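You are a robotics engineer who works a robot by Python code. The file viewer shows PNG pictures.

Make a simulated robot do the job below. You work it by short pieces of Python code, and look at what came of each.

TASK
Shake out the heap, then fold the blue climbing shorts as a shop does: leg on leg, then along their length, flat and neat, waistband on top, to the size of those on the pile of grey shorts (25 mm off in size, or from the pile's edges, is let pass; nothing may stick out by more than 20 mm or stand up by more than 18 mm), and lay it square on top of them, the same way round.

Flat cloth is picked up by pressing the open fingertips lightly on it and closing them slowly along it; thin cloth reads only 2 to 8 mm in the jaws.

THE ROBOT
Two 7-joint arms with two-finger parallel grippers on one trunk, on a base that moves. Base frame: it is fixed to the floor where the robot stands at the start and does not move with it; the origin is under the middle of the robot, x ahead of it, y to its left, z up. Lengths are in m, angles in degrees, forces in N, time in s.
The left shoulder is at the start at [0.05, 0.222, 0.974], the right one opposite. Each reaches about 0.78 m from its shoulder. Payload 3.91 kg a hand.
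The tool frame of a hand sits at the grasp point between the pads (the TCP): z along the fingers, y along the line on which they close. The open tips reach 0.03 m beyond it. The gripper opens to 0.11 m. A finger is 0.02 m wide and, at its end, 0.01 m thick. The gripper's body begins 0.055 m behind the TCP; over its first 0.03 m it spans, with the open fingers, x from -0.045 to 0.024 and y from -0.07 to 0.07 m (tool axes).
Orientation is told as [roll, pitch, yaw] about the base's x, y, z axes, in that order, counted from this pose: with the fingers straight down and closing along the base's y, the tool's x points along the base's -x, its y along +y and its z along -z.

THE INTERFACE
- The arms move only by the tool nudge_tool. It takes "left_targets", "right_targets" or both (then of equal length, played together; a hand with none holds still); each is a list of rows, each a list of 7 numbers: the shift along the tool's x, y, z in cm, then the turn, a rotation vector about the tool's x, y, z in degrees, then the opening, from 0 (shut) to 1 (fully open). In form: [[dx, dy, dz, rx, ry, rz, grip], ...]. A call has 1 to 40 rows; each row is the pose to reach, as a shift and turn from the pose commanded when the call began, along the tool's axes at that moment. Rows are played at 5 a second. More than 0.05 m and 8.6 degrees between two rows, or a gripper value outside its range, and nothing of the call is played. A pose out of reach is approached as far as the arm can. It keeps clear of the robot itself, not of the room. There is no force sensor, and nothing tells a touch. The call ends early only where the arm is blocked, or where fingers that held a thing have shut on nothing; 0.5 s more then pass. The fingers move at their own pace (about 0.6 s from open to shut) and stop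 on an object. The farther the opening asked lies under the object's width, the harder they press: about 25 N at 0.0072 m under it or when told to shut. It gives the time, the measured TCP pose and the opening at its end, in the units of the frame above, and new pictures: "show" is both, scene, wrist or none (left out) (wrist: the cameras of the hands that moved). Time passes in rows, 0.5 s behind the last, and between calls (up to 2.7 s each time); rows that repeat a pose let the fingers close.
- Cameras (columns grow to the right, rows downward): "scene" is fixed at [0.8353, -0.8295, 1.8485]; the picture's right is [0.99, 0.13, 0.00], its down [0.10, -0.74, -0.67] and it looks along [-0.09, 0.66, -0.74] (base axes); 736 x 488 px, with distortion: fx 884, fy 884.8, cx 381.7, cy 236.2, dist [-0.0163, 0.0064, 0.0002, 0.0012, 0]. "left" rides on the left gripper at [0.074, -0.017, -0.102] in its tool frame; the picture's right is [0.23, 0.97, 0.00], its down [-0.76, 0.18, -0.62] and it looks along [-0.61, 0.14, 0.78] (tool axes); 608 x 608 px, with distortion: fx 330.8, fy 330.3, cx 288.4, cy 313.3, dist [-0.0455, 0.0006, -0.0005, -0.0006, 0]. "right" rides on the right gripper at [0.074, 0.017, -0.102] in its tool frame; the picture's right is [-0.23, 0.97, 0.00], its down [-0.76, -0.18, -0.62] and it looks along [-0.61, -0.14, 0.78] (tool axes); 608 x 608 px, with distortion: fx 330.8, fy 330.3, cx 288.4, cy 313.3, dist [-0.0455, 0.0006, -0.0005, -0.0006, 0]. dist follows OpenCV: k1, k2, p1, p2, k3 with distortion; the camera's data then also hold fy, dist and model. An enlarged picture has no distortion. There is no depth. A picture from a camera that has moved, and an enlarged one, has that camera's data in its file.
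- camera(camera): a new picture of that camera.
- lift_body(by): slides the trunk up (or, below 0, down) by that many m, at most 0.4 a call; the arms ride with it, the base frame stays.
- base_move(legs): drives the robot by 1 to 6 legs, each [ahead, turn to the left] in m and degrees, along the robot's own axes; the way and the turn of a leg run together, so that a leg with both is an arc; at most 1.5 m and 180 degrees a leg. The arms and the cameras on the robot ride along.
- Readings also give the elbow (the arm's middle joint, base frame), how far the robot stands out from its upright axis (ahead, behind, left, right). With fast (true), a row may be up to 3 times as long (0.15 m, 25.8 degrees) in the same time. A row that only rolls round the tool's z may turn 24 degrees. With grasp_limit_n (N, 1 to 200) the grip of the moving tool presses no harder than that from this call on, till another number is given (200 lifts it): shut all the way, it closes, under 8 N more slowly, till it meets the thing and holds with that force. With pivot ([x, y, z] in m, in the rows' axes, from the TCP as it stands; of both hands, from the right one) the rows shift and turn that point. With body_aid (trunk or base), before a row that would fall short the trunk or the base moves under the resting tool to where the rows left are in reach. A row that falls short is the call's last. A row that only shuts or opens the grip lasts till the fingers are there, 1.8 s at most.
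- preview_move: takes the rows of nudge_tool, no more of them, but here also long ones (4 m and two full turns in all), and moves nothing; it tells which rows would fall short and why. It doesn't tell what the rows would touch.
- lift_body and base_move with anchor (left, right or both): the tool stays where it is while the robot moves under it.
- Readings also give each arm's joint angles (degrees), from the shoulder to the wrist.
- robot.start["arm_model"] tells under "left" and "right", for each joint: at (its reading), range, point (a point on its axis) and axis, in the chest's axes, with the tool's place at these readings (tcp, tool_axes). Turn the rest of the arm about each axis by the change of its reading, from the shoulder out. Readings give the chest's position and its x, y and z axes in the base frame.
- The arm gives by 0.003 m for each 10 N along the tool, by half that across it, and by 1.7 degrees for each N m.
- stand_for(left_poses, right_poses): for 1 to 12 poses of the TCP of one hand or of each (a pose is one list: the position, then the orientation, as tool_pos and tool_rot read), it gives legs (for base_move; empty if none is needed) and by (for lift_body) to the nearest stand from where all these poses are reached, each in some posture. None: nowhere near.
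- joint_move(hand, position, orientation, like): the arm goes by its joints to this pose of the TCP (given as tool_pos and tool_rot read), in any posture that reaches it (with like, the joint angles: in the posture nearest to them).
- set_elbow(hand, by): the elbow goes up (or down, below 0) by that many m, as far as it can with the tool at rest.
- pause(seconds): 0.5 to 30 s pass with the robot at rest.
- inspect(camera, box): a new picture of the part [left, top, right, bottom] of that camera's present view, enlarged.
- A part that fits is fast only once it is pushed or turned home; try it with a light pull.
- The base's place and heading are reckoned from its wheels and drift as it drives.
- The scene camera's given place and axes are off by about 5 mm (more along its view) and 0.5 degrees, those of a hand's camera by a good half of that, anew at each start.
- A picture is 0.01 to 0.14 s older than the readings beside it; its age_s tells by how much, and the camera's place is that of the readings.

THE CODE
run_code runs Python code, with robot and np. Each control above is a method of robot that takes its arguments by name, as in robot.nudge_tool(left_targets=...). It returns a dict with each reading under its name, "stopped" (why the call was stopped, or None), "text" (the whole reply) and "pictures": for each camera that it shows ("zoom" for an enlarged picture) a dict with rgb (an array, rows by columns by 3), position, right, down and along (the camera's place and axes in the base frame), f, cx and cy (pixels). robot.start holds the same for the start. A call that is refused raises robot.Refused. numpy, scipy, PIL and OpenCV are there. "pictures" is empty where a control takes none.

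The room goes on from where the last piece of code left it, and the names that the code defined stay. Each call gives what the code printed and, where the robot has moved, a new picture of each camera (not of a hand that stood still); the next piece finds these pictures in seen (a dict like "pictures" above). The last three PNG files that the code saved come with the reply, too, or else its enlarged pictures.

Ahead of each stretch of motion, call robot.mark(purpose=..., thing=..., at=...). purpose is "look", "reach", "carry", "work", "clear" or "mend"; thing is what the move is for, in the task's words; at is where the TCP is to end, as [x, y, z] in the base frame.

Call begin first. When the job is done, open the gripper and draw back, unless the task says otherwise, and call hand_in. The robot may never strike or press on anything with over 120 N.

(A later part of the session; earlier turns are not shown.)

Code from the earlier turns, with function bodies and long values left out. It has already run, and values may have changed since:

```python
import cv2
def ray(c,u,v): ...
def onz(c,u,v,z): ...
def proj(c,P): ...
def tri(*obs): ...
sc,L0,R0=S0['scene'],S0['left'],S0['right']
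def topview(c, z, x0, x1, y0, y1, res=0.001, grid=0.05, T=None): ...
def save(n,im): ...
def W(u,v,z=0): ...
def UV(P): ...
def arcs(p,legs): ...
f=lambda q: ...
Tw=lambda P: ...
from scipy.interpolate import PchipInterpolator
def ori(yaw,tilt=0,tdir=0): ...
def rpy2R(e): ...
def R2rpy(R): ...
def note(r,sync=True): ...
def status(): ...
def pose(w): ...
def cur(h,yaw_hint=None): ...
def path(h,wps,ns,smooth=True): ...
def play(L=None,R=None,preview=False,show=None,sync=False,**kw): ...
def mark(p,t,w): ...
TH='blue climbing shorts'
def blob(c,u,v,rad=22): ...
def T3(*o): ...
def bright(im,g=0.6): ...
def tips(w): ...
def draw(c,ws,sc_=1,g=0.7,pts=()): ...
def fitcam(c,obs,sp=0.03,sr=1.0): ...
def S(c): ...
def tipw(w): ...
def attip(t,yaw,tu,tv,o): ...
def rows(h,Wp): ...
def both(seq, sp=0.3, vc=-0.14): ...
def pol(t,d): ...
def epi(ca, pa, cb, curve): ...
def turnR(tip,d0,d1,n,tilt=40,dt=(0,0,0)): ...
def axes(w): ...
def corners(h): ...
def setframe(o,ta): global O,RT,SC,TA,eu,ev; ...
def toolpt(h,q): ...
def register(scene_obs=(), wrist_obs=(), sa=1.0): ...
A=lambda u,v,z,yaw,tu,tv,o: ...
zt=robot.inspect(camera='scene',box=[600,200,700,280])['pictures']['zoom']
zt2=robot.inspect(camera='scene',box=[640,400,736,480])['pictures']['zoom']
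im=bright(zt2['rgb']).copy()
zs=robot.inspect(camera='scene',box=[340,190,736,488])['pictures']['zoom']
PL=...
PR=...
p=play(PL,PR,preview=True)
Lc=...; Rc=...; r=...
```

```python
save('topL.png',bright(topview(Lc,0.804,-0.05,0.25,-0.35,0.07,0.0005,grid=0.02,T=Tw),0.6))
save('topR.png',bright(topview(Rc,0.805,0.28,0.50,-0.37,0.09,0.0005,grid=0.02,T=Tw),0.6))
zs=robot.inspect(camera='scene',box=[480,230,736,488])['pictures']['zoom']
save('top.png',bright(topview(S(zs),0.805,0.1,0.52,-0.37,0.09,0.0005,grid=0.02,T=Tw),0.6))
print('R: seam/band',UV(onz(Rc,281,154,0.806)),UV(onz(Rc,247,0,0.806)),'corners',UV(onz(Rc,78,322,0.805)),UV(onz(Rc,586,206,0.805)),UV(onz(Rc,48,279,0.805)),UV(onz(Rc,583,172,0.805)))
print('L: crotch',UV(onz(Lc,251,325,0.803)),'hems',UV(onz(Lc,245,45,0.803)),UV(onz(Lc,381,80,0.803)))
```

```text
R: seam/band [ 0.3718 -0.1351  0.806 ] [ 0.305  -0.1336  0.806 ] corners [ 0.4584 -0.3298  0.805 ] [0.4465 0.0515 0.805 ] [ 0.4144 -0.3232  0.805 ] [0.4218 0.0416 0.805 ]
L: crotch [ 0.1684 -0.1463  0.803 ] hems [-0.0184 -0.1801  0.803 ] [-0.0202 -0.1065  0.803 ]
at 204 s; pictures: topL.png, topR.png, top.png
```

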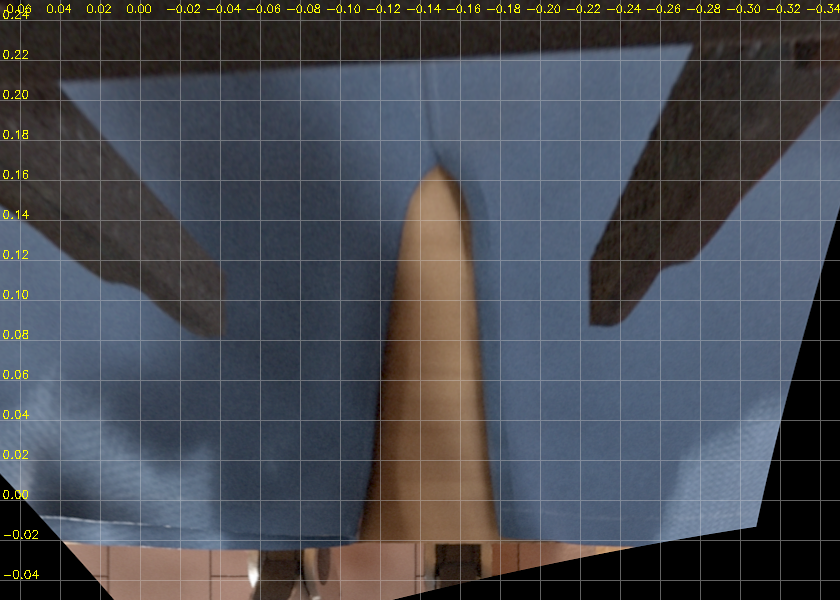

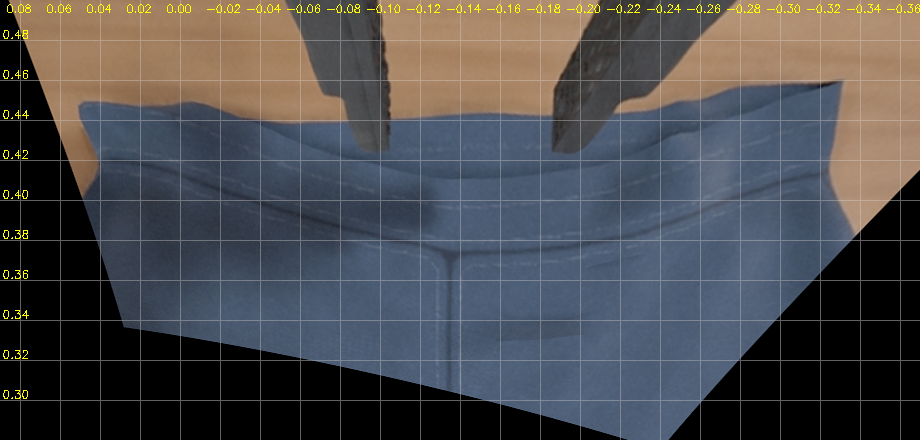

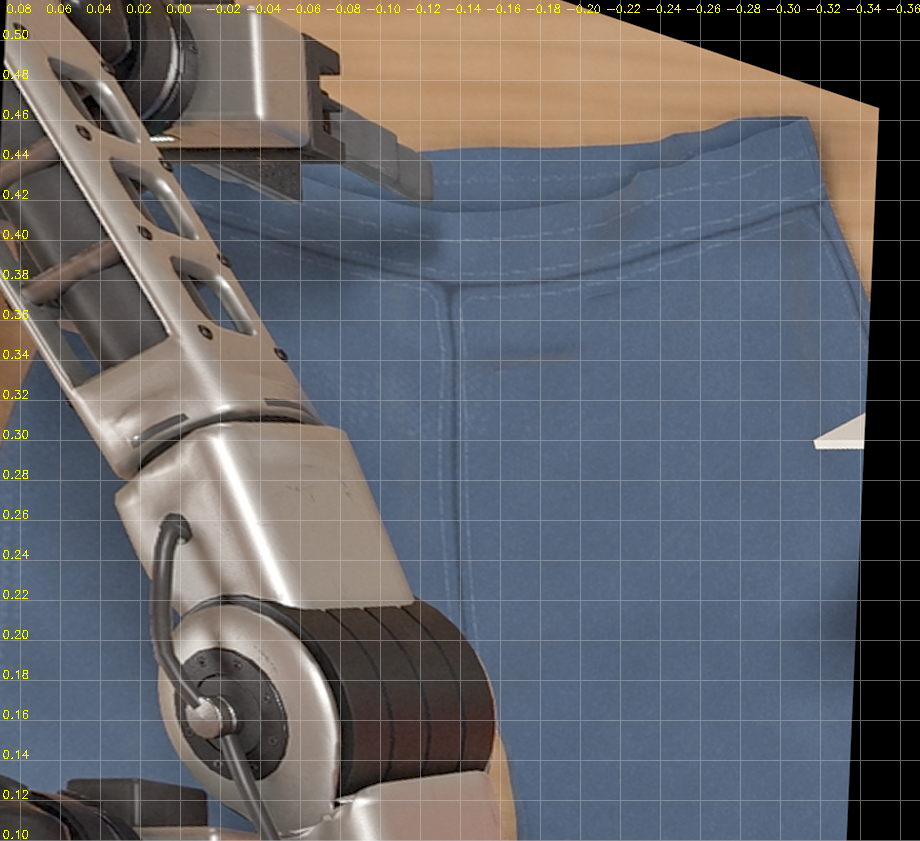

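```python
gL=A(0.04,-0.145,0.8005,0,0,0,0.11); gR=A(0.391,-0.137,0.8005,0,3,0,0.052)
up=lambda g,dz: [g[0],g[1],g[2]+dz,*g[3:]]
PL=np.r_[path('left',[up(gL,0.02),gL],[3,3]),[gL]]; PR=np.r_[path('right',[up(gR,0.02),gR],[3,3]),[gR]]
oL=[0.1,0.09,0.08,0.07,0.06,0.052,0.044,0.036,0.028,0.02,0,0]; oR=[0.052,0.052,0.052,0.047,0.042,0.037,0.032,0.027,0.022,0.016,0,0]
PL=np.r_[PL,[gL[:6]+[o] for o in oL]]; PR=np.r_[PR,[gR[:6]+[o] for o in oR]]
p=play(PL,PR,preview=True)
if 'every row is in reach' in p['text']:
    mark('reach',TH,gL); r=play(PL,PR,show='both')
    zl=robot.inspect(camera='left',box=[130,30,470,370])['pictures']['zoom']; save('z1.png',bright(zl['rgb'],0.5))
    zr=robot.inspect(camera='right',box=[130,30,470,370])['pictures']['zoom']; save('z2.png',bright(zr['rgb'],0.5))
    zs=robot.inspect(camera='scene',box=[340,190,736,488])['pictures']['zoom']; save('z3.png',bright(zs['rgb'],0.6))
```

```text
left 19 rows, max step 0.029 m 1.4 deg
right 19 rows, max step 0.023 m 0.5 deg
every row is in reach
left 19 rows, max step 0.029 m 1.4 deg
right 19 rows, max step 0.023 m 0.5 deg
left uvz [ 0.0399 -0.1457  0.8326] rot [-0.1, 0.1, 8.9] open 0.0044 j [115.3, -3.6, -98.7, 108.3, 111.8, -73.1, 107.3] elb [0.1051 0.1254 1.0989]
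right uvz [ 0.3878 -0.1374  0.8331] rot [0.0, -3.1, 8.6] open 0.0073 j [99.6, 3.7, -103.6, 39.1, -75.7, 86.9, -146.2] elb [ 0.1275 -0.2807  1.02  ]
stopped None clock 214.9 chest [-0.2159 -0.0559  0.9751]
at 215 s; pictures: scene, right, left, z1.png, z2.png, z3.png
```

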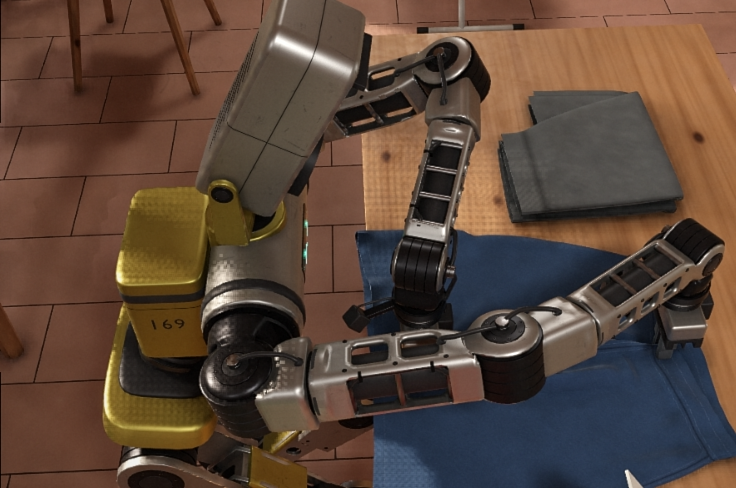

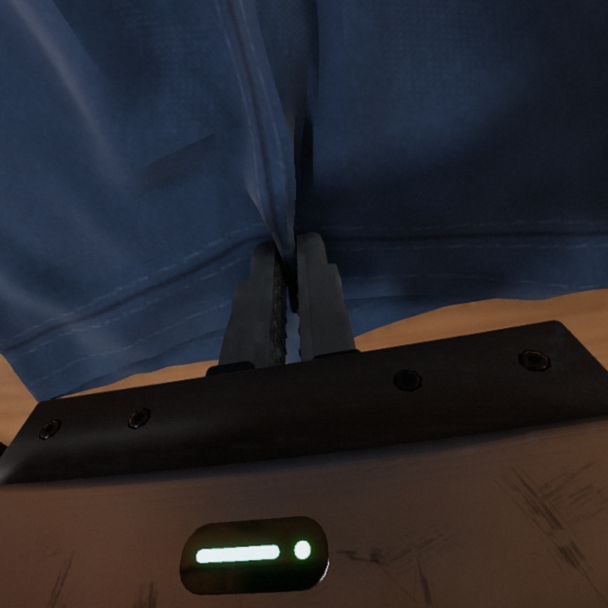

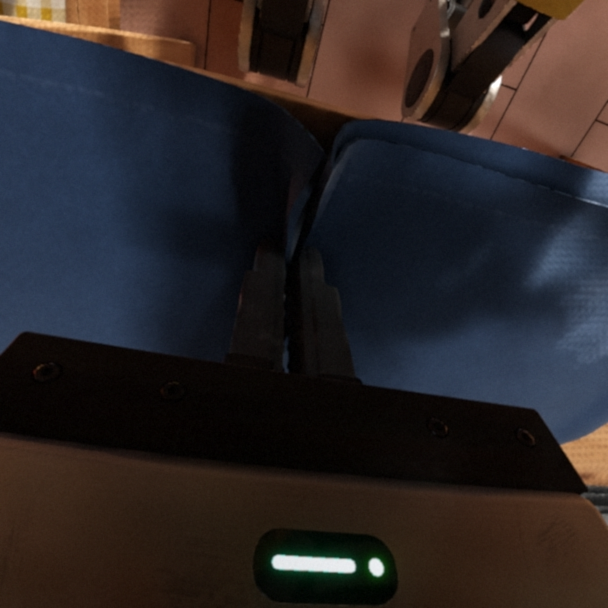

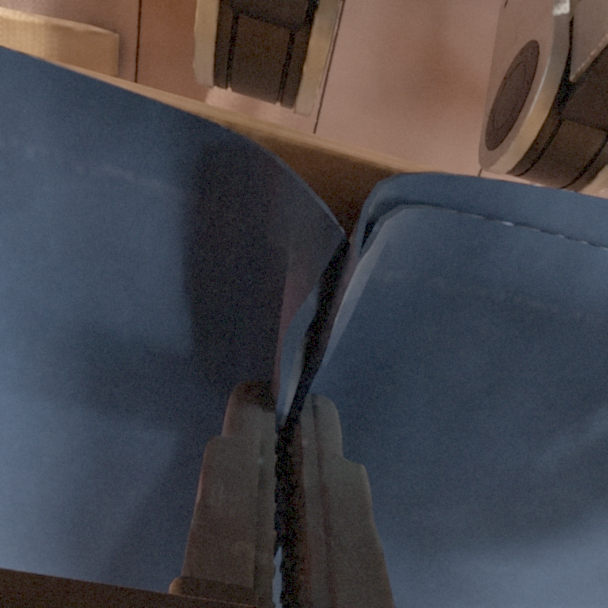

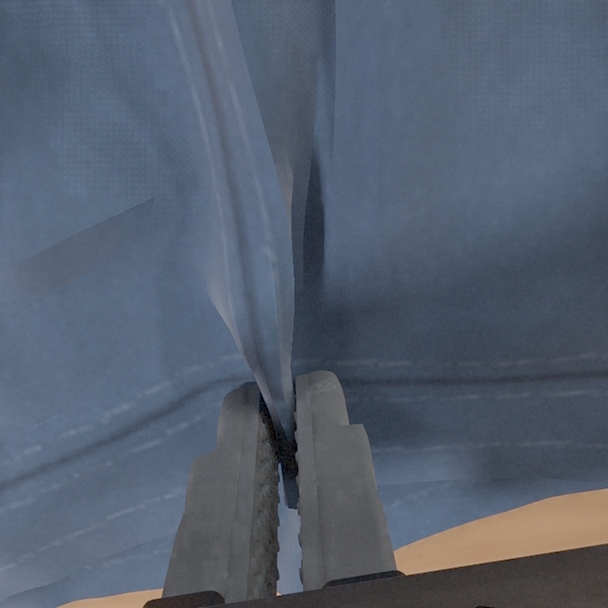

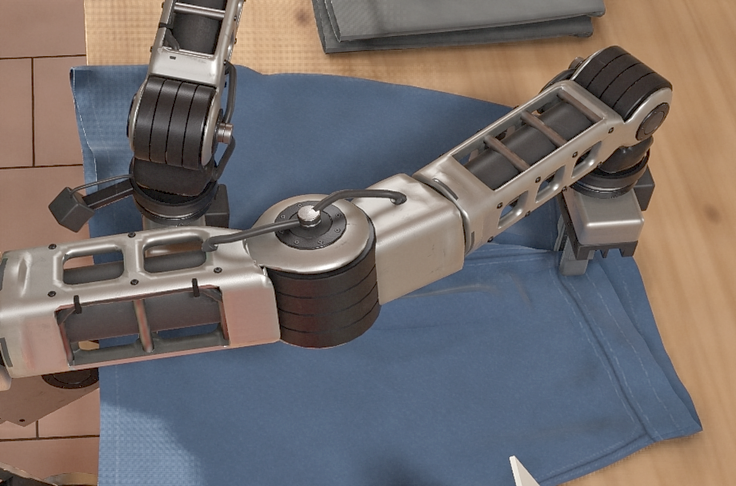

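```python
mark('work',TH,[0.10,0.03,1.13])
PL=path('left',[A(0.045,-0.14,0.92,0,3,-3,0)],[6]); PR=path('right',[A(0.395,-0.145,0.92,0,9,0,0)],[6])
r=play(PL,PR,show='both')
zl=robot.inspect(camera='left',box=[100,0,480,380])['pictures']['zoom']; save('z1.png',bright(zl['rgb'],0.5))
zs=robot.inspect(camera='scene',box=[340,160,736,488])['pictures']['zoom']; save('z3.png',bright(zs['rgb'],0.6))
```

```text
left 6 rows, max step 0.020 m 0.7 deg
right 6 rows, max step 0.020 m 1.0 deg
left uvz [ 0.0431 -0.1382  0.9497] rot [-2.9, -3.0, 8.9] open 0.0043 j [124.8, 2.4, -86.1, 104.6, 121.4, -84.0, 103.1] elb [0.0805 0.1565 1.147 ]
right uvz [ 0.3888 -0.1457  0.9494] rot [0.2, -9.0, 8.5] open 0.0066 j [110.5, 4.7, -100.3, 38.6, -75.4, 93.1, -146.9] elb [ 0.1136 -0.2857  1.077 ]
stopped None clock 216.6 chest [-0.2151 -0.0562  0.9759]
at 217 s; pictures: scene, right, left, z1.png, z3.png
```

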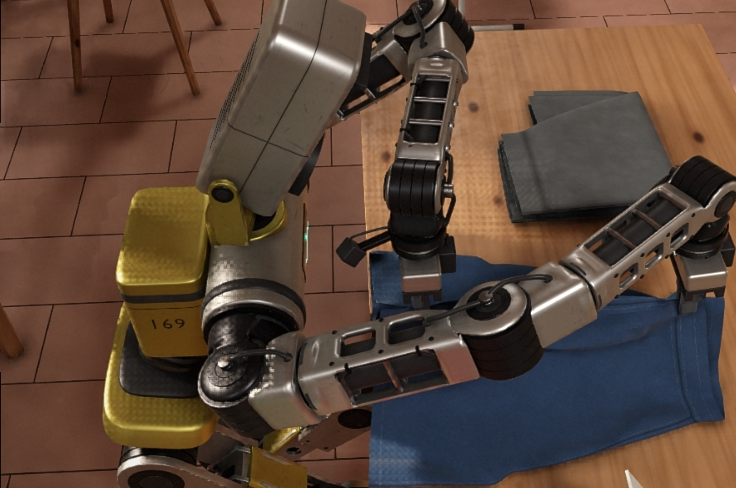

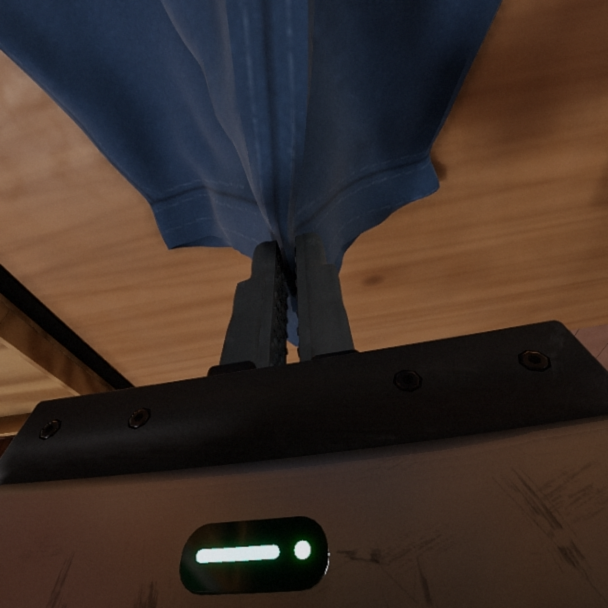

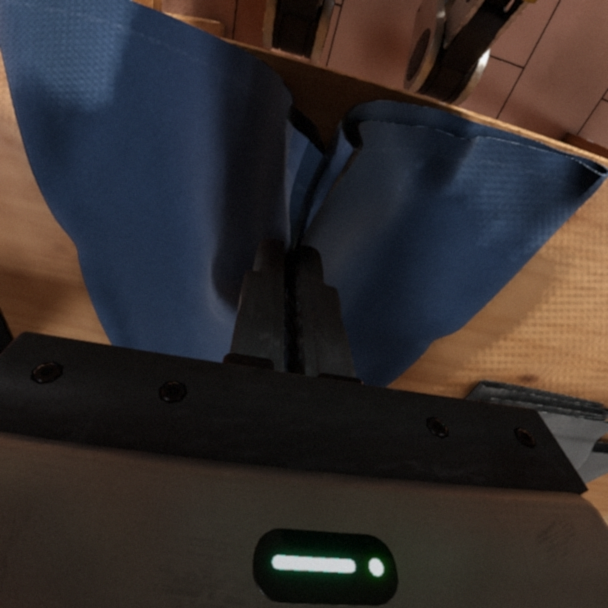

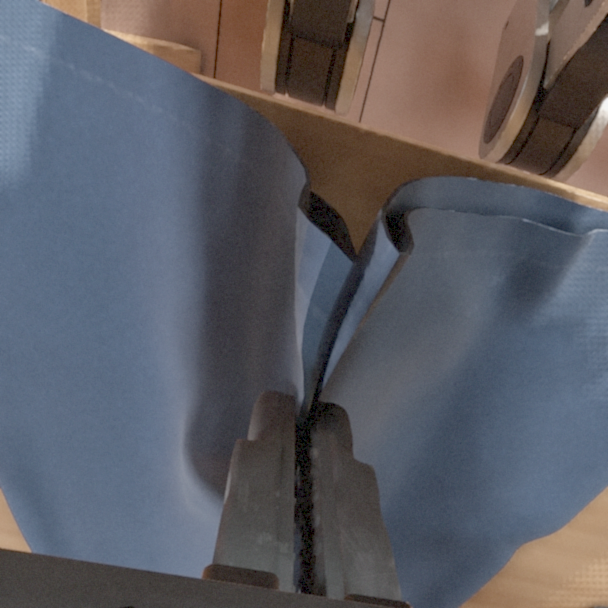

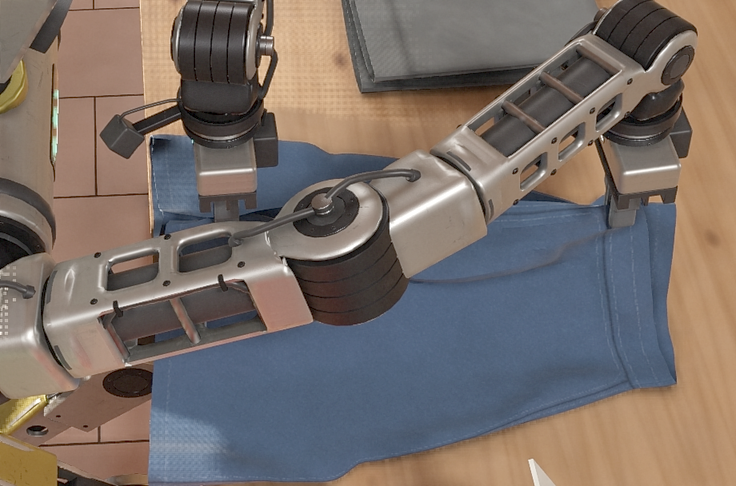

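```python
mark('work',TH,[0.045,-0.14,1.11])
r=robot.lift_body(by=0.16); note(r); status()
tl0,tr0=tipw(cur('left')),tipw(cur('right')); print(tl0,tr0,np.linalg.norm(tl0-tr0))
za=robot.inspect(camera='scene',box=[340,60,736,488])['pictures']['zoom']; save('z3.png',bright(za['rgb'],0.6))
Lc=robot.camera(camera='left')['pictures']['left']; Rc=robot.camera(camera='right')['pictures']['right']
```

```text
left uvz [ 0.043  -0.1382  1.1088] rot [-2.9, -2.9, 8.9] open 0.0043 j [125.3, 2.3, -86.6, 104.6, 121.9, -83.5, 102.8] elb [0.0784 0.1558 1.309 ]
right uvz [ 0.3892 -0.1454  1.108 ] rot [0.2, -8.9, 8.5] open 0.0066 j [111.3, 4.4, -102.9, 38.3, -72.9, 92.3, -147.3] elb [ 0.1128 -0.2845  1.239 ]
stopped None clock 219.7 chest [-0.2151 -0.0561  1.1352]
[ 0.0446 -0.1397  1.0789] [ 0.3938 -0.1453  1.0784] 0.34930871371404465
at 221 s; pictures: scene, right, left, z3.png
```

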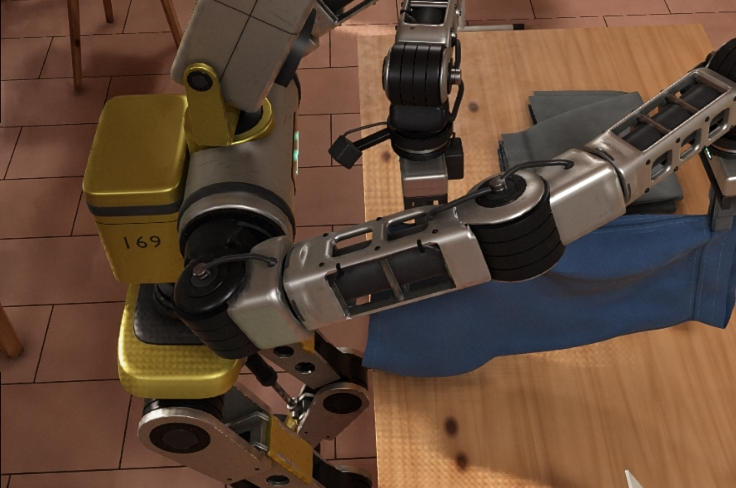

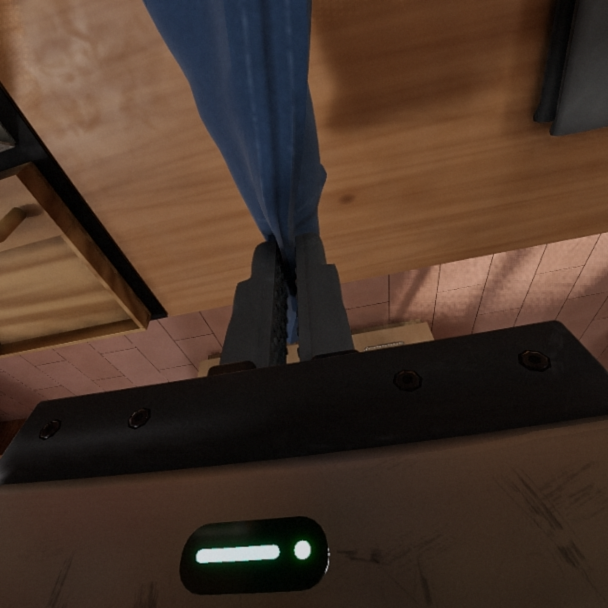

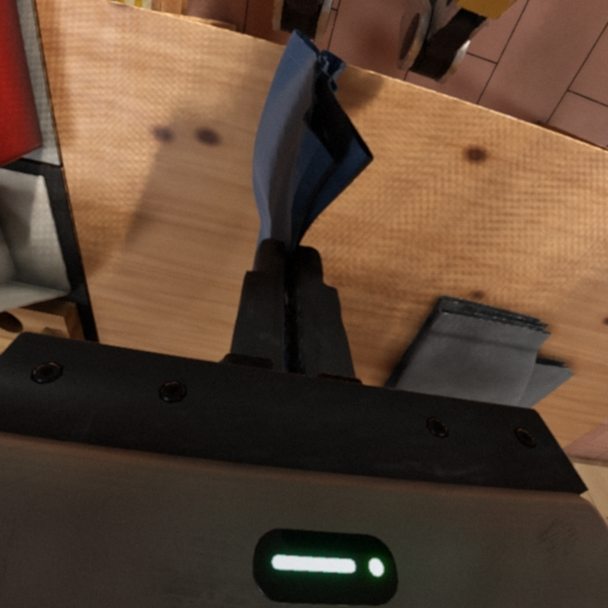

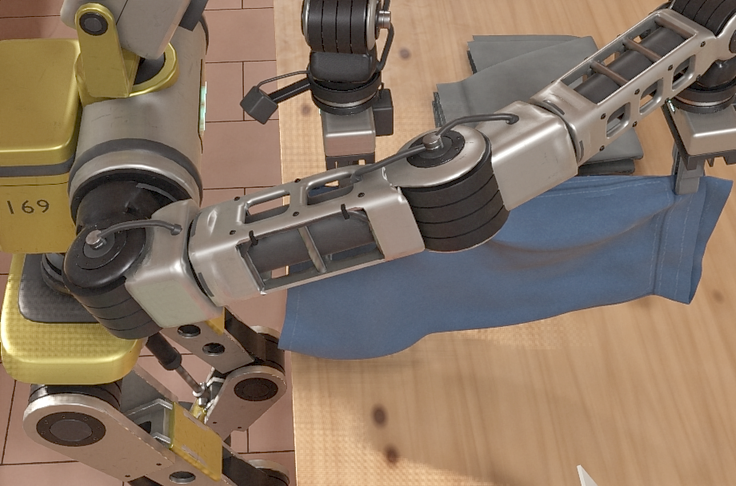

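```python
for nm,px,spx in [('K1',(163,133),(461,463)),('K2',(208,136),(451,425)),('K5',(475,154),(395,258)),('K3',(478,294),(498,200.5))]:
    try: b=blob(Lc,*px,14)
    except Exception: b=px
    print(nm,UV(onz(Lc,*b,0.8)),UV(onz(S(sc),*spx,0.8)))
print('edges',UV(onz(Lc,60,170,0.8)),UV(onz(Lc,98,335,0.8)),UV(onz(Rc,168,317,0.8)),UV(onz(Rc,50,160,0.8)))
D=0.349
def pair(mu,mv,z,th,tilt,D=D,oL=0,oR=0,dR=(0,0)):
    t=np.radians(th); e=np.array([np.cos(t),np.sin(t)])*D/2
    tu,tv=pol(tilt,th+90)
    return A(mu-e[0],mv-e[1],z,th,tu,tv,oL),A(mu+e[0],mv+e[1],z,th,tu+dR[0],tv+dR[1],oR)
n=13; PL=[];PR=[]
for i in range(1,n+1):
    s=i/n; e=0.6*s+0.4*(1-np.cos(np.pi*s))/2
    a,b=pair(0.219+0.02*np.sin(np.pi*e)-0.119*e**1.6,-0.1425+0.0055*e,1.079+0.012*np.sin(np.pi*e)+0.003*e,-1-89*e,8*e,dR=(9*(1-e),0)); PL.append(a);PR.append(b)
PL1,PR1=np.array(PL),np.array(PR)
keys=np.array([[0.10,1.082,8],[0.15,1.045,6],[0.26,0.935,4],[0.35,0.845,4],[0.385,0.815,6]])
lay=PchipInterpolator([0,3,8,13,16],keys,axis=0)(np.arange(1,17))
Q=[pair(u,-0.137,z,-90,t) for u,z,t in lay]; PL2=np.array([q[0] for q in Q]);PR2=np.array([q[1] for q in Q])
p=play(np.r_[PL1,PL2],np.r_[PR1,PR2],preview=True)
```

```text
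K1 [ 0.0893 -0.2933  0.8   ] [ 0.0895 -0.2958  0.8   ]
K2 [ 0.0797 -0.2449  0.8   ] [ 0.082  -0.2403  0.8   ]
K5 [0.0222 0.0564 0.8   ] [0.0239 0.0538 0.8   ]
K3 [0.2118 0.1776 0.8   ] [0.1995 0.1702 0.8   ]
edges [ 0.161  -0.4285  0.8   ] [ 0.4644 -0.4228  0.8   ] [ 0.6756 -0.4195  0.8   ] [ 0.3891 -0.4214  0.8   ]
left 29 rows, max step 0.034 m 8.4 deg
right 29 rows, max step 0.039 m 8.4 deg
every row is in reach
at 223 s; pictures: scene
```

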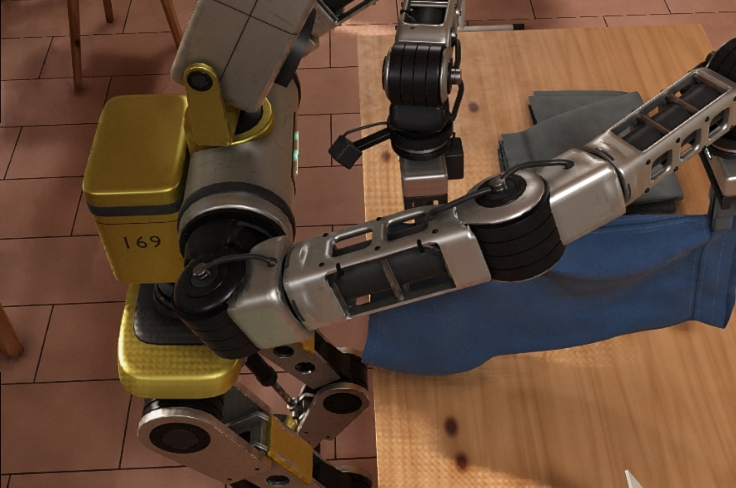

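```python
mark('work',TH,PL2[-1])
r=play(PL1,PR1)
robot.pause(seconds=2)
za=robot.inspect(camera='scene',box=[340,100,620,488])['pictures']['zoom']; save('z3.png',bright(za['rgb'],0.6))
```

```text
left 13 rows, max step 0.022 m 8.4 deg
right 13 rows, max step 0.039 m 8.4 deg
left uvz [0.0961 0.0371 1.1121] rot [8.1, -0.1, -81.3] open 0.0043 j [111.9, 35.0, -75.9, 123.4, 112.0, -101.6, 2.5] elb [0.0721 0.3187 1.234 ]
right uvz [ 0.0964 -0.3127  1.1127] rot [8.0, 0.1, -81.0] open 0.0065 j [140.7, 68.0, -107.6, 128.3, -64.0, 97.8, -31.0] elb [-0.0826 -0.5479  1.231 ]
stopped None clock 226.8 chest [-0.2152 -0.0561  1.1347]
at 229 s; pictures: scene, right, left, z3.png
```

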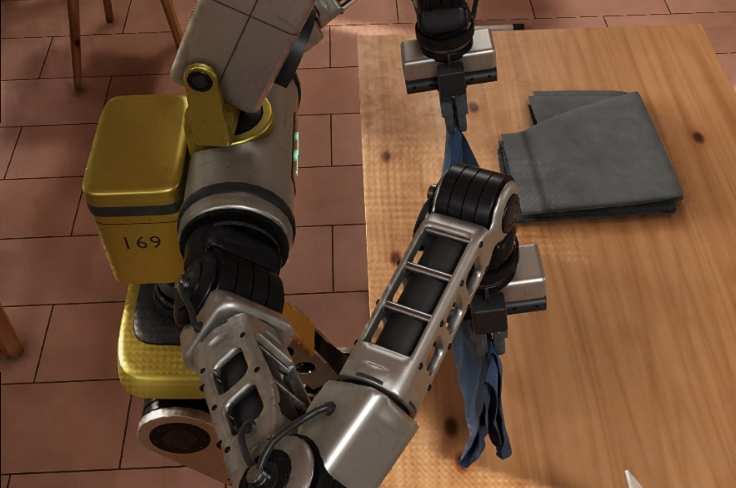

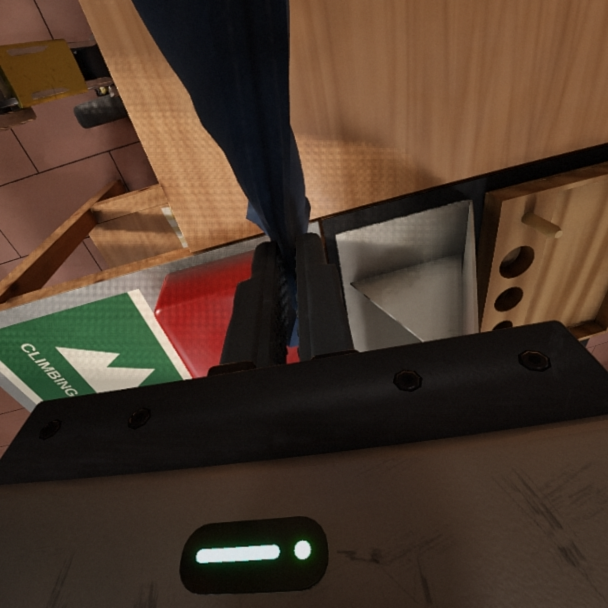

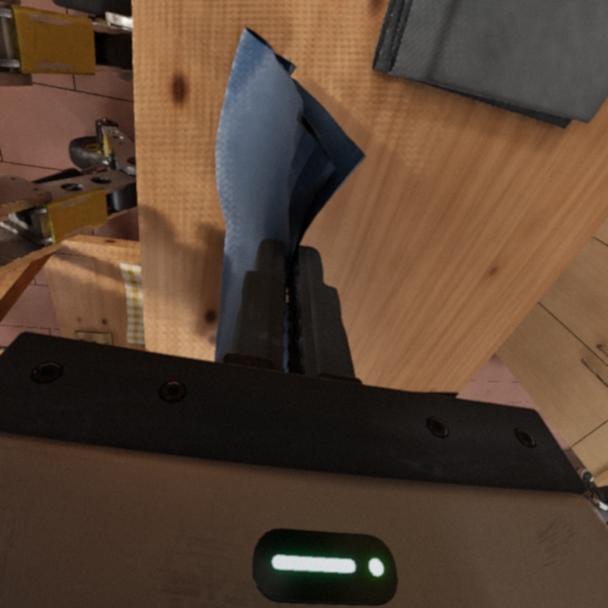

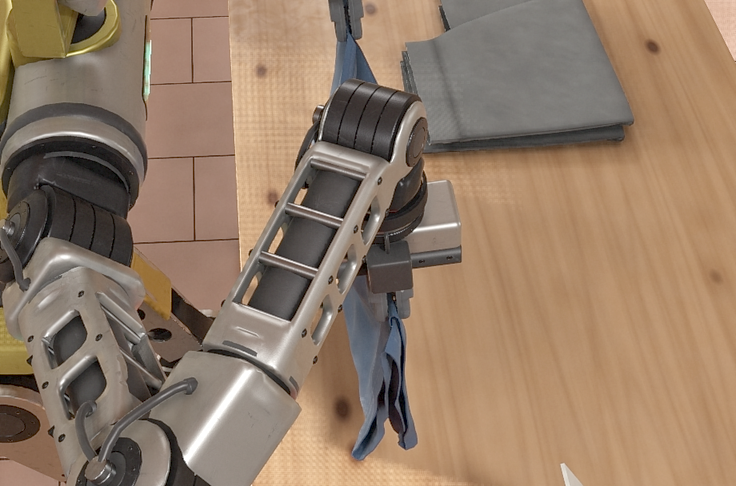

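```python
r=play(PL2,PR2,show='both')
zs=robot.inspect(camera='scene',box=[420,180,736,488])['pictures']['zoom']; save('z3.png',bright(zs['rgb'],0.6))
save('top.png',bright(topview(S(zs),0.807,0.05,0.5,-0.38,0.2,0.0007,T=Tw)))
```

```text
left 16 rows, max step 0.034 m 0.9 deg
right 16 rows, max step 0.034 m 0.9 deg
left uvz [0.3812 0.0364 0.8461] rot [6.1, 0.0, -81.3] open 0.0044 j [80.9, 10.7, -94.4, 48.7, 83.3, -74.9, -50.1] elb [0.1287 0.1997 1.088 ]
right uvz [ 0.3825 -0.3109  0.8471] rot [6.3, -0.2, -81.0] open 0.0068 j [90.5, 27.4, -115.5, 54.4, -77.2, 64.3, -65.5] elb [ 0.1049 -0.4017  1.13  ]
stopped None clock 232.9 chest [-0.2156 -0.0561  1.1359]
at 233 s; pictures: scene, right, left, z3.png, top.png
```

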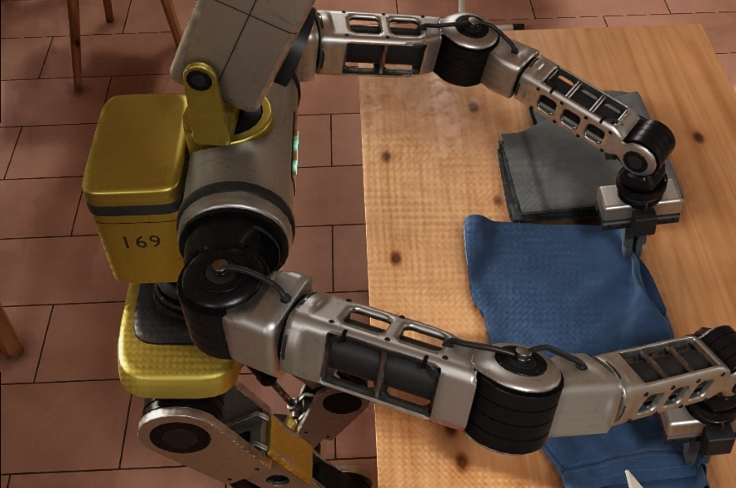

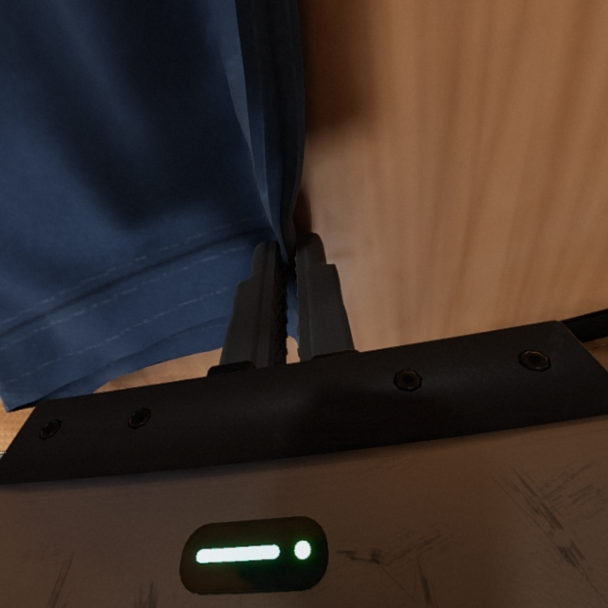

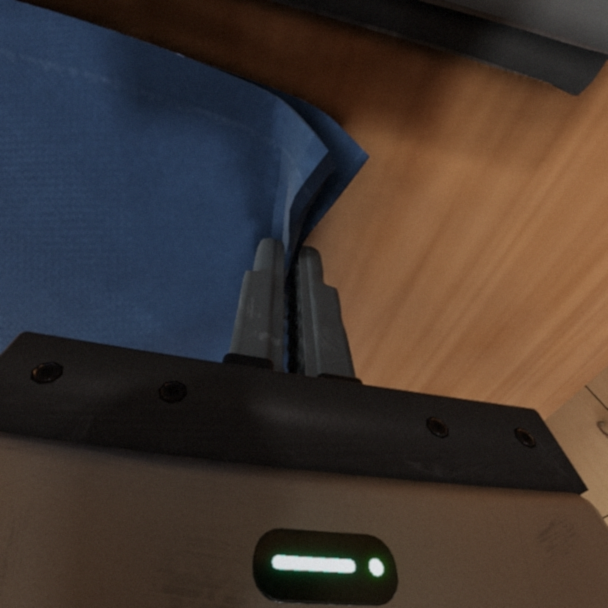

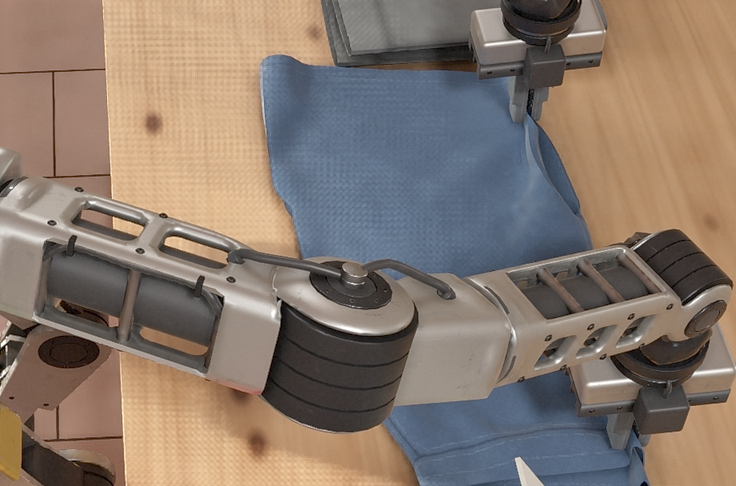

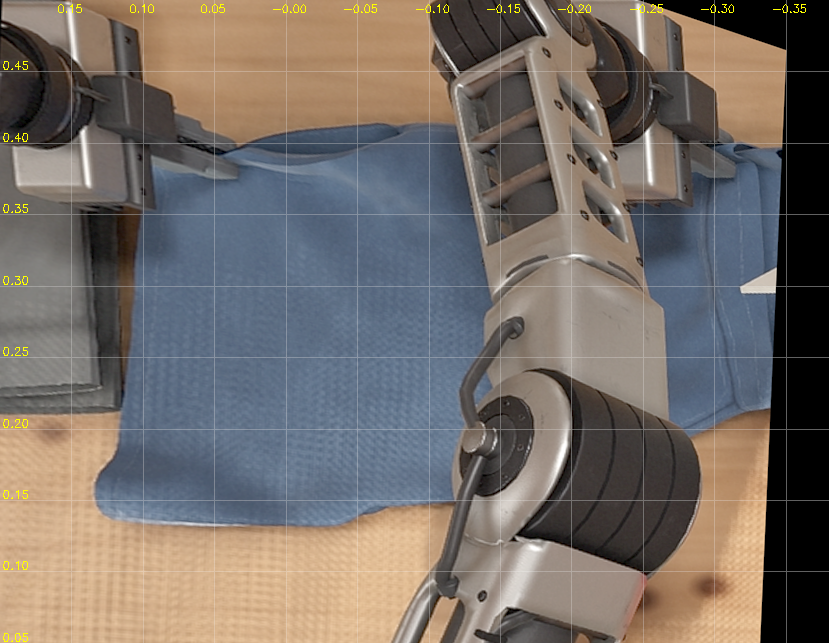

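```python
zb=robot.inspect(camera='scene',box=[440,195,560,315])['pictures']['zoom']; save('z1.png',bright(zb['rgb'],0.55))
zb2=robot.inspect(camera='scene',box=[530,400,736,488])['pictures']['zoom']; save('z2.png',bright(zb2['rgb'],0.55))
```

```text
at 233 s; pictures: z1.png, z2.png
```

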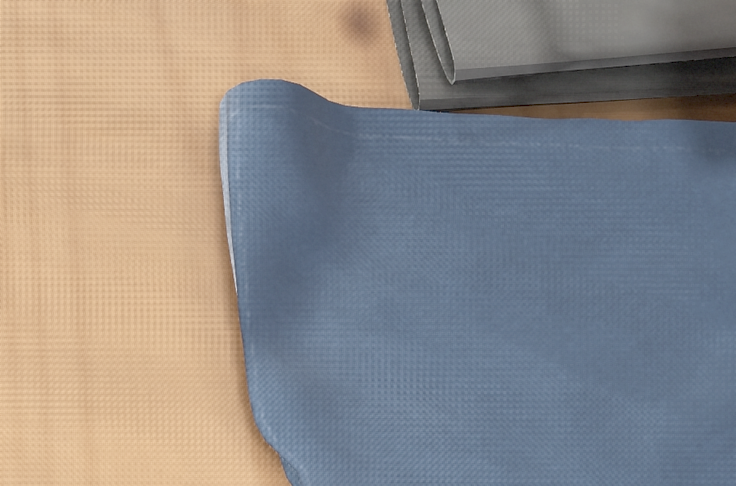

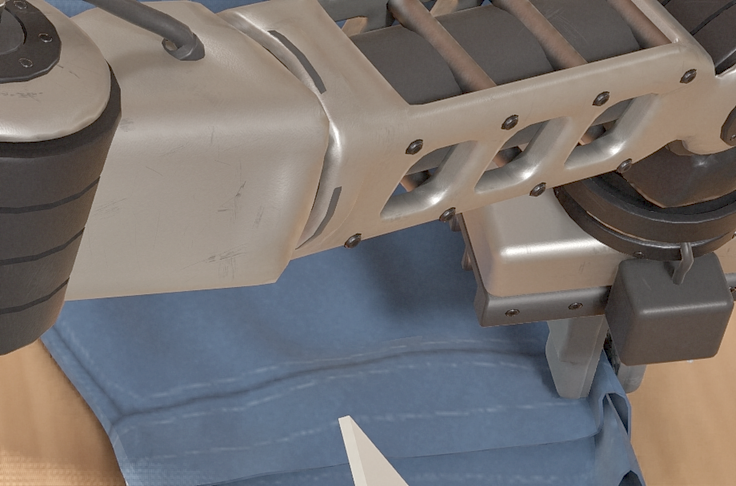

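```python
PL=path('left',[A(0.386,0.037,0.814,-90,7,0,0.0),A(0.387,0.037,0.815,-90,7,0,0.022),A(0.415,0.037,0.819,-90,15,0,0.03),A(0.41,0.035,0.87,-86,13,0,0.05),A(0.27,0.0,0.905,-45,13,0,0.06),A(0.15,-0.08,0.895,0,14,0,0.065)],[1,2,3,2,7,7])
PR=path('right',[A(0.386,-0.311,0.815,-90,7,0,0.0),A(0.387,-0.311,0.816,-90,7,0,0.024),A(0.415,-0.311,0.820,-90,12,0,0.03),A(0.41,-0.30,0.87,-86,10,0,0.05),A(0.395,-0.20,0.90,-44,6,0,0.06),A(0.385,-0.11,0.895,0,4,0,0.065)],[1,2,3,2,7,7])
p=play(PL,PR,preview=True)
if 'every row is in reach' in p['text']:
    mark('work',TH,PL[5]); r=play(PL[:6],PR[:6])
    mark('reach',TH,[0.175,-0.10,0.835]); r=play(PL[6:],PR[6:],show='both')
    Lc,Rc=r['pictures']['left'],r['pictures']['right']
    save('topL.png',bright(topview(Lc,0.807,0.05,0.45,-0.42,0.2,0.0007,T=Tw),0.6))
    save('topR.png',bright(topview(Rc,0.807,0.25,0.50,-0.42,0.2,0.0007,T=Tw),0.6))
    zs=robot.inspect(camera='scene',box=[420,180,736,488])['pictures']['zoom']
    save('top.png',bright(topview(S(zs),0.807,0.05,0.5,-0.42,0.2,0.0007,T=Tw)))
```

```text
left 22 rows, max step 0.028 m 6.9 deg
right 22 rows, max step 0.028 m 7.1 deg
every row is in reach
left 6 rows, max step 0.011 m 3.9 deg
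right 6 rows, max step 0.012 m 2.4 deg
left uvz [0.4072 0.0356 0.8494] rot [15.0, -0.1, -81.3] open 0.0306 j [81.0, 11.3, -95.1, 50.1, 77.4, -67.8, -47.2] elb [0.129  0.2017 1.088 ]
right uvz [ 0.4099 -0.311   0.8512] rot [12.0, -0.1, -81.0] open 0.0298 j [89.6, 25.6, -114.6, 50.1, -78.9, 60.0, -66.7] elb [ 0.1082 -0.3931  1.126 ]
stopped None clock 235.6 chest [-0.2154 -0.0561  1.1358]
left 16 rows, max step 0.028 m 6.9 deg
right 16 rows, max step 0.028 m 7.1 deg
left uvz [ 0.1425 -0.0802  0.9254] rot [0.1, -14.1, 8.5] open 0.0634 j [85.6, 12.1, -91.0, 112.5, 71.5, -92.6, 100.4] elb [0.1307 0.2065 1.112 ]
right uvz [ 0.3828 -0.1098  0.9265] rot [-0.3, -4.3, 9.0] open 0.0647 j [93.8, 1.4, -106.0, 41.1, -78.3, 79.3, -141.9] elb [ 0.1303 -0.269   1.149 ]
stopped None clock 239.6 chest [-0.2154 -0.056   1.1348]
at 240 s; pictures: scene, right, left, topL.png, topR.png, top.png
```

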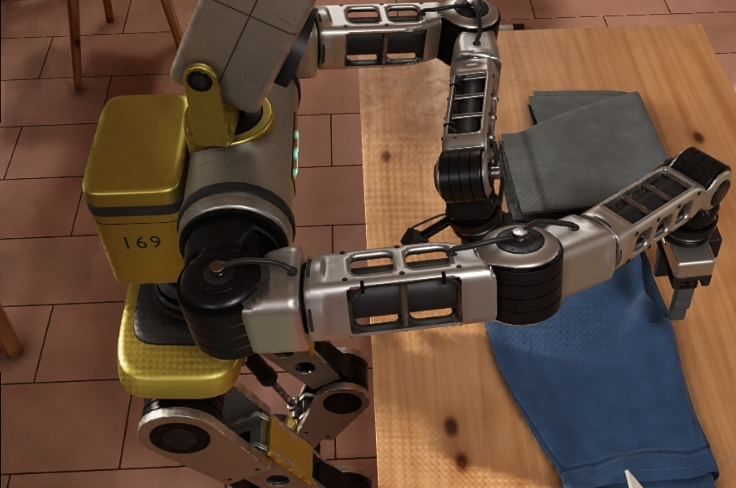

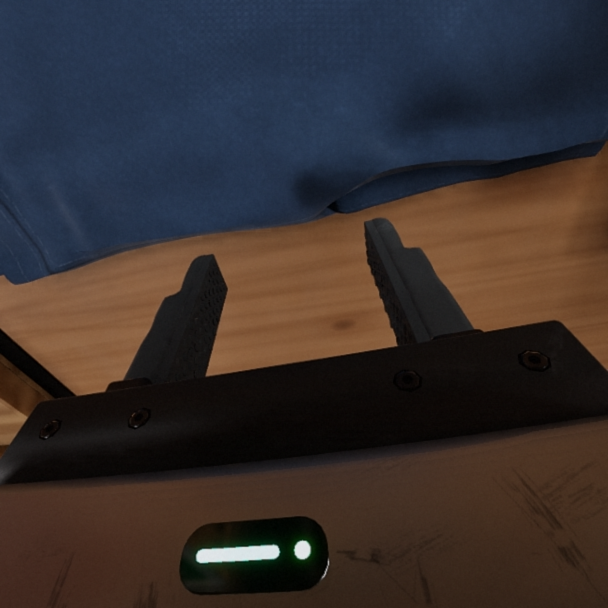

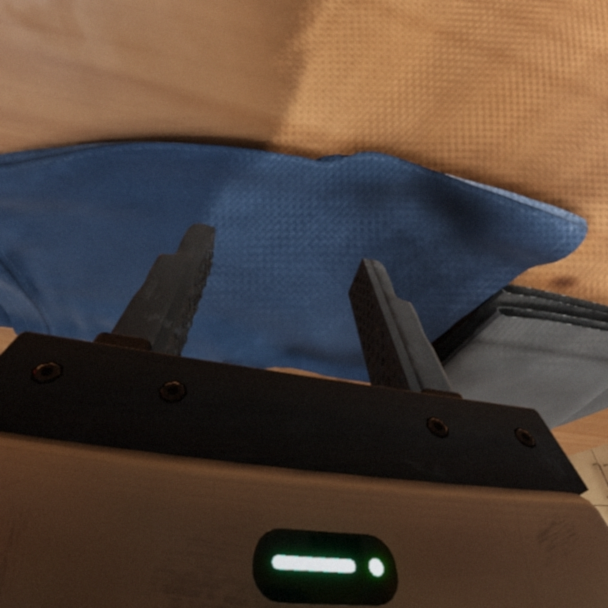

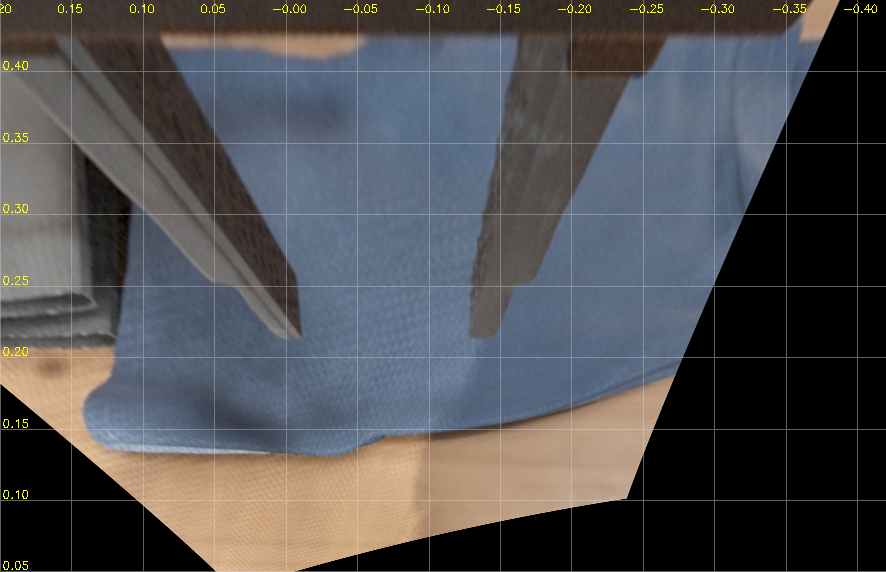

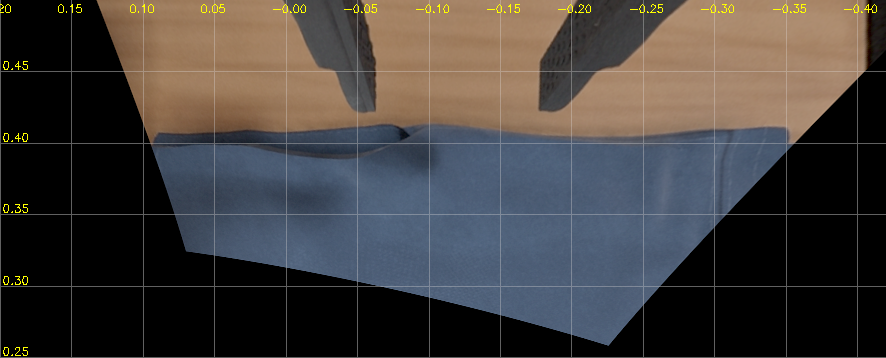

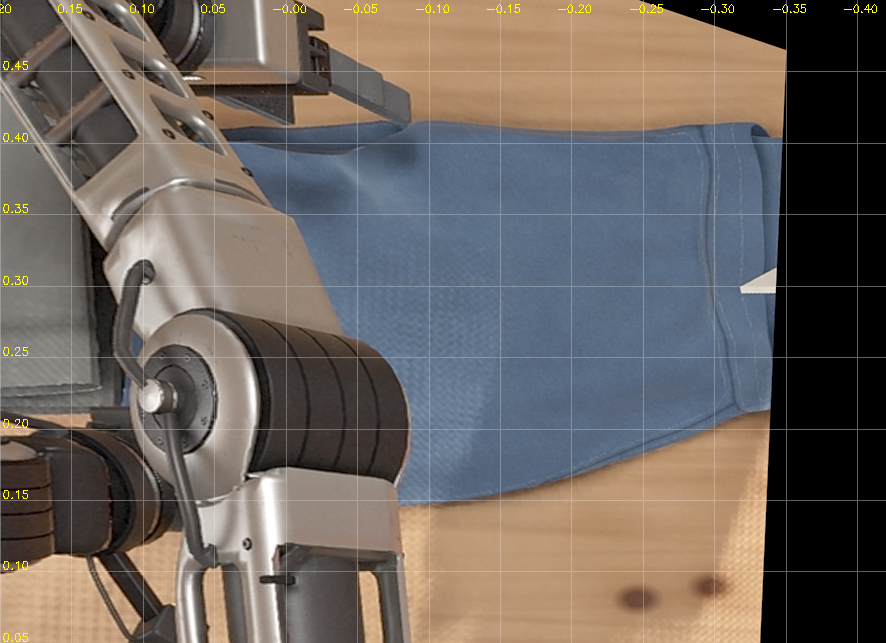

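```python
ln=lambda u:-0.097+0.06*(0.413-u)
gL=A(0.176,ln(0.176),0.8035,-3.4,2,0,0.066); gR=A(0.373,ln(0.373),0.8035,-3.4,2,0,0.066)
save('a.png',draw(Lc,[gL],1)); save('b.png',draw(Rc,[gR],1))
PL=np.r_[path('left',[up(gL,0.025),gL],[4,3]),[gL]]; PR=np.r_[path('right',[up(gR,0.025),gR],[4,3]),[gR]]
oo=[0.06,0.054,0.048,0.042,0.036,0.03,0.024,0.018,0,0]
PLc=np.array([gL[:6]+[o] for o in oo]); PRc=np.array([gR[:6]+[o] for o in oo])
p=play(np.r_[PL,PLc],np.r_[PR,PRc],preview=True)
```

```text
left 18 rows, max step 0.023 m 4.7 deg
right 18 rows, max step 0.022 m 1.5 deg
every row is in reach
at 240 s; pictures: scene, a.png, b.png
```

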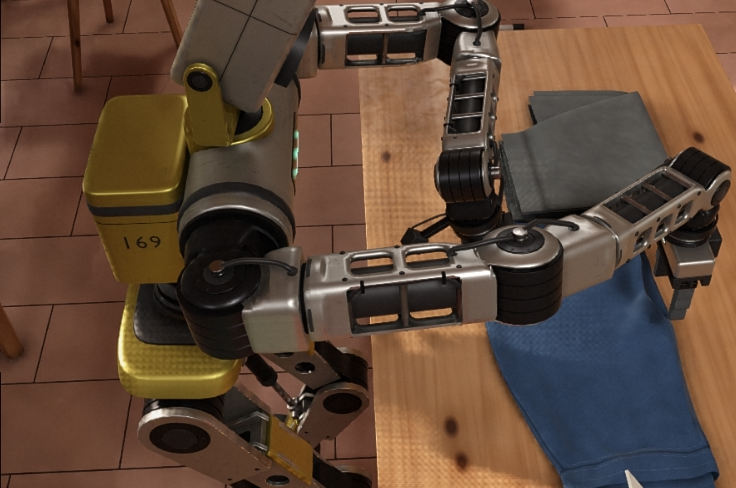

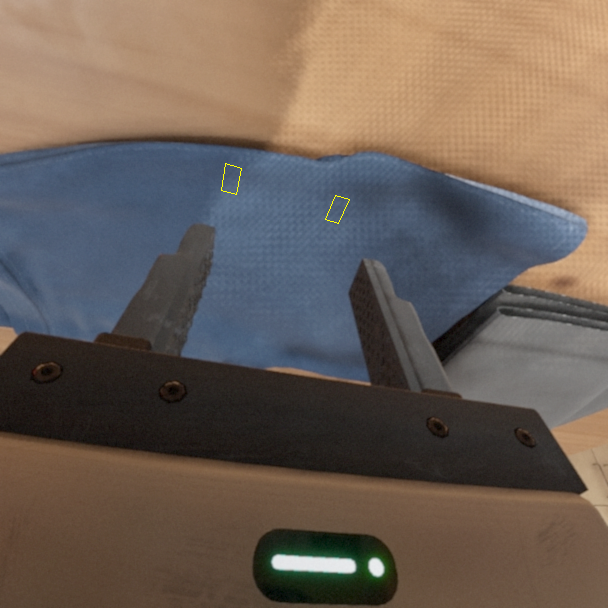

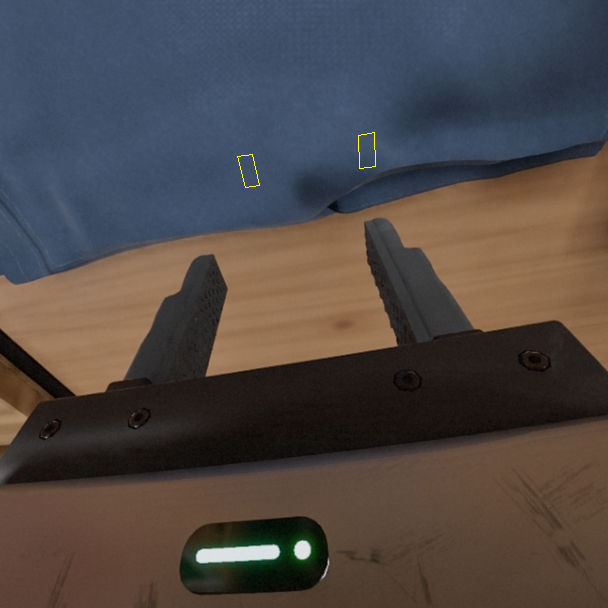

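```python
mark('reach',TH,gL)
r=play(np.r_[PL,PLc],np.r_[PR,PRc],show='both')
zl=robot.inspect(camera='left',box=[130,50,470,390])['pictures']['zoom']; save('z1.png',bright(zl['rgb'],0.5))
zr=robot.inspect(camera='right',box=[130,50,470,390])['pictures']['zoom']; save('z2.png',bright(zr['rgb'],0.5))
zs=robot.inspect(camera='scene',box=[440,200,736,488])['pictures']['zoom']; save('z3.png',bright(zs['rgb'],0.6))
```

```text
left 18 rows, max step 0.023 m 4.7 deg
right 18 rows, max step 0.022 m 1.5 deg
left uvz [ 0.1743 -0.0835  0.8362] rot [0.0, -2.1, 5.4] open 0.0082 j [75.5, 10.9, -94.1, 94.1, 73.2, -84.0, 81.7] elb [0.1227 0.2006 1.059 ]
right uvz [ 0.3721 -0.0951  0.8353] rot [-0.2, -2.2, 5.7] open 0.0111 j [83.3, -4.3, -107.8, 31.9, -80.2, 73.7, -141.2] elb [ 0.1257 -0.24    1.094 ]
stopped None clock 249.2 chest [-0.2157 -0.0561  1.1348]
at 249 s; pictures: scene, right, left, z1.png, z2.png, z3.png
```

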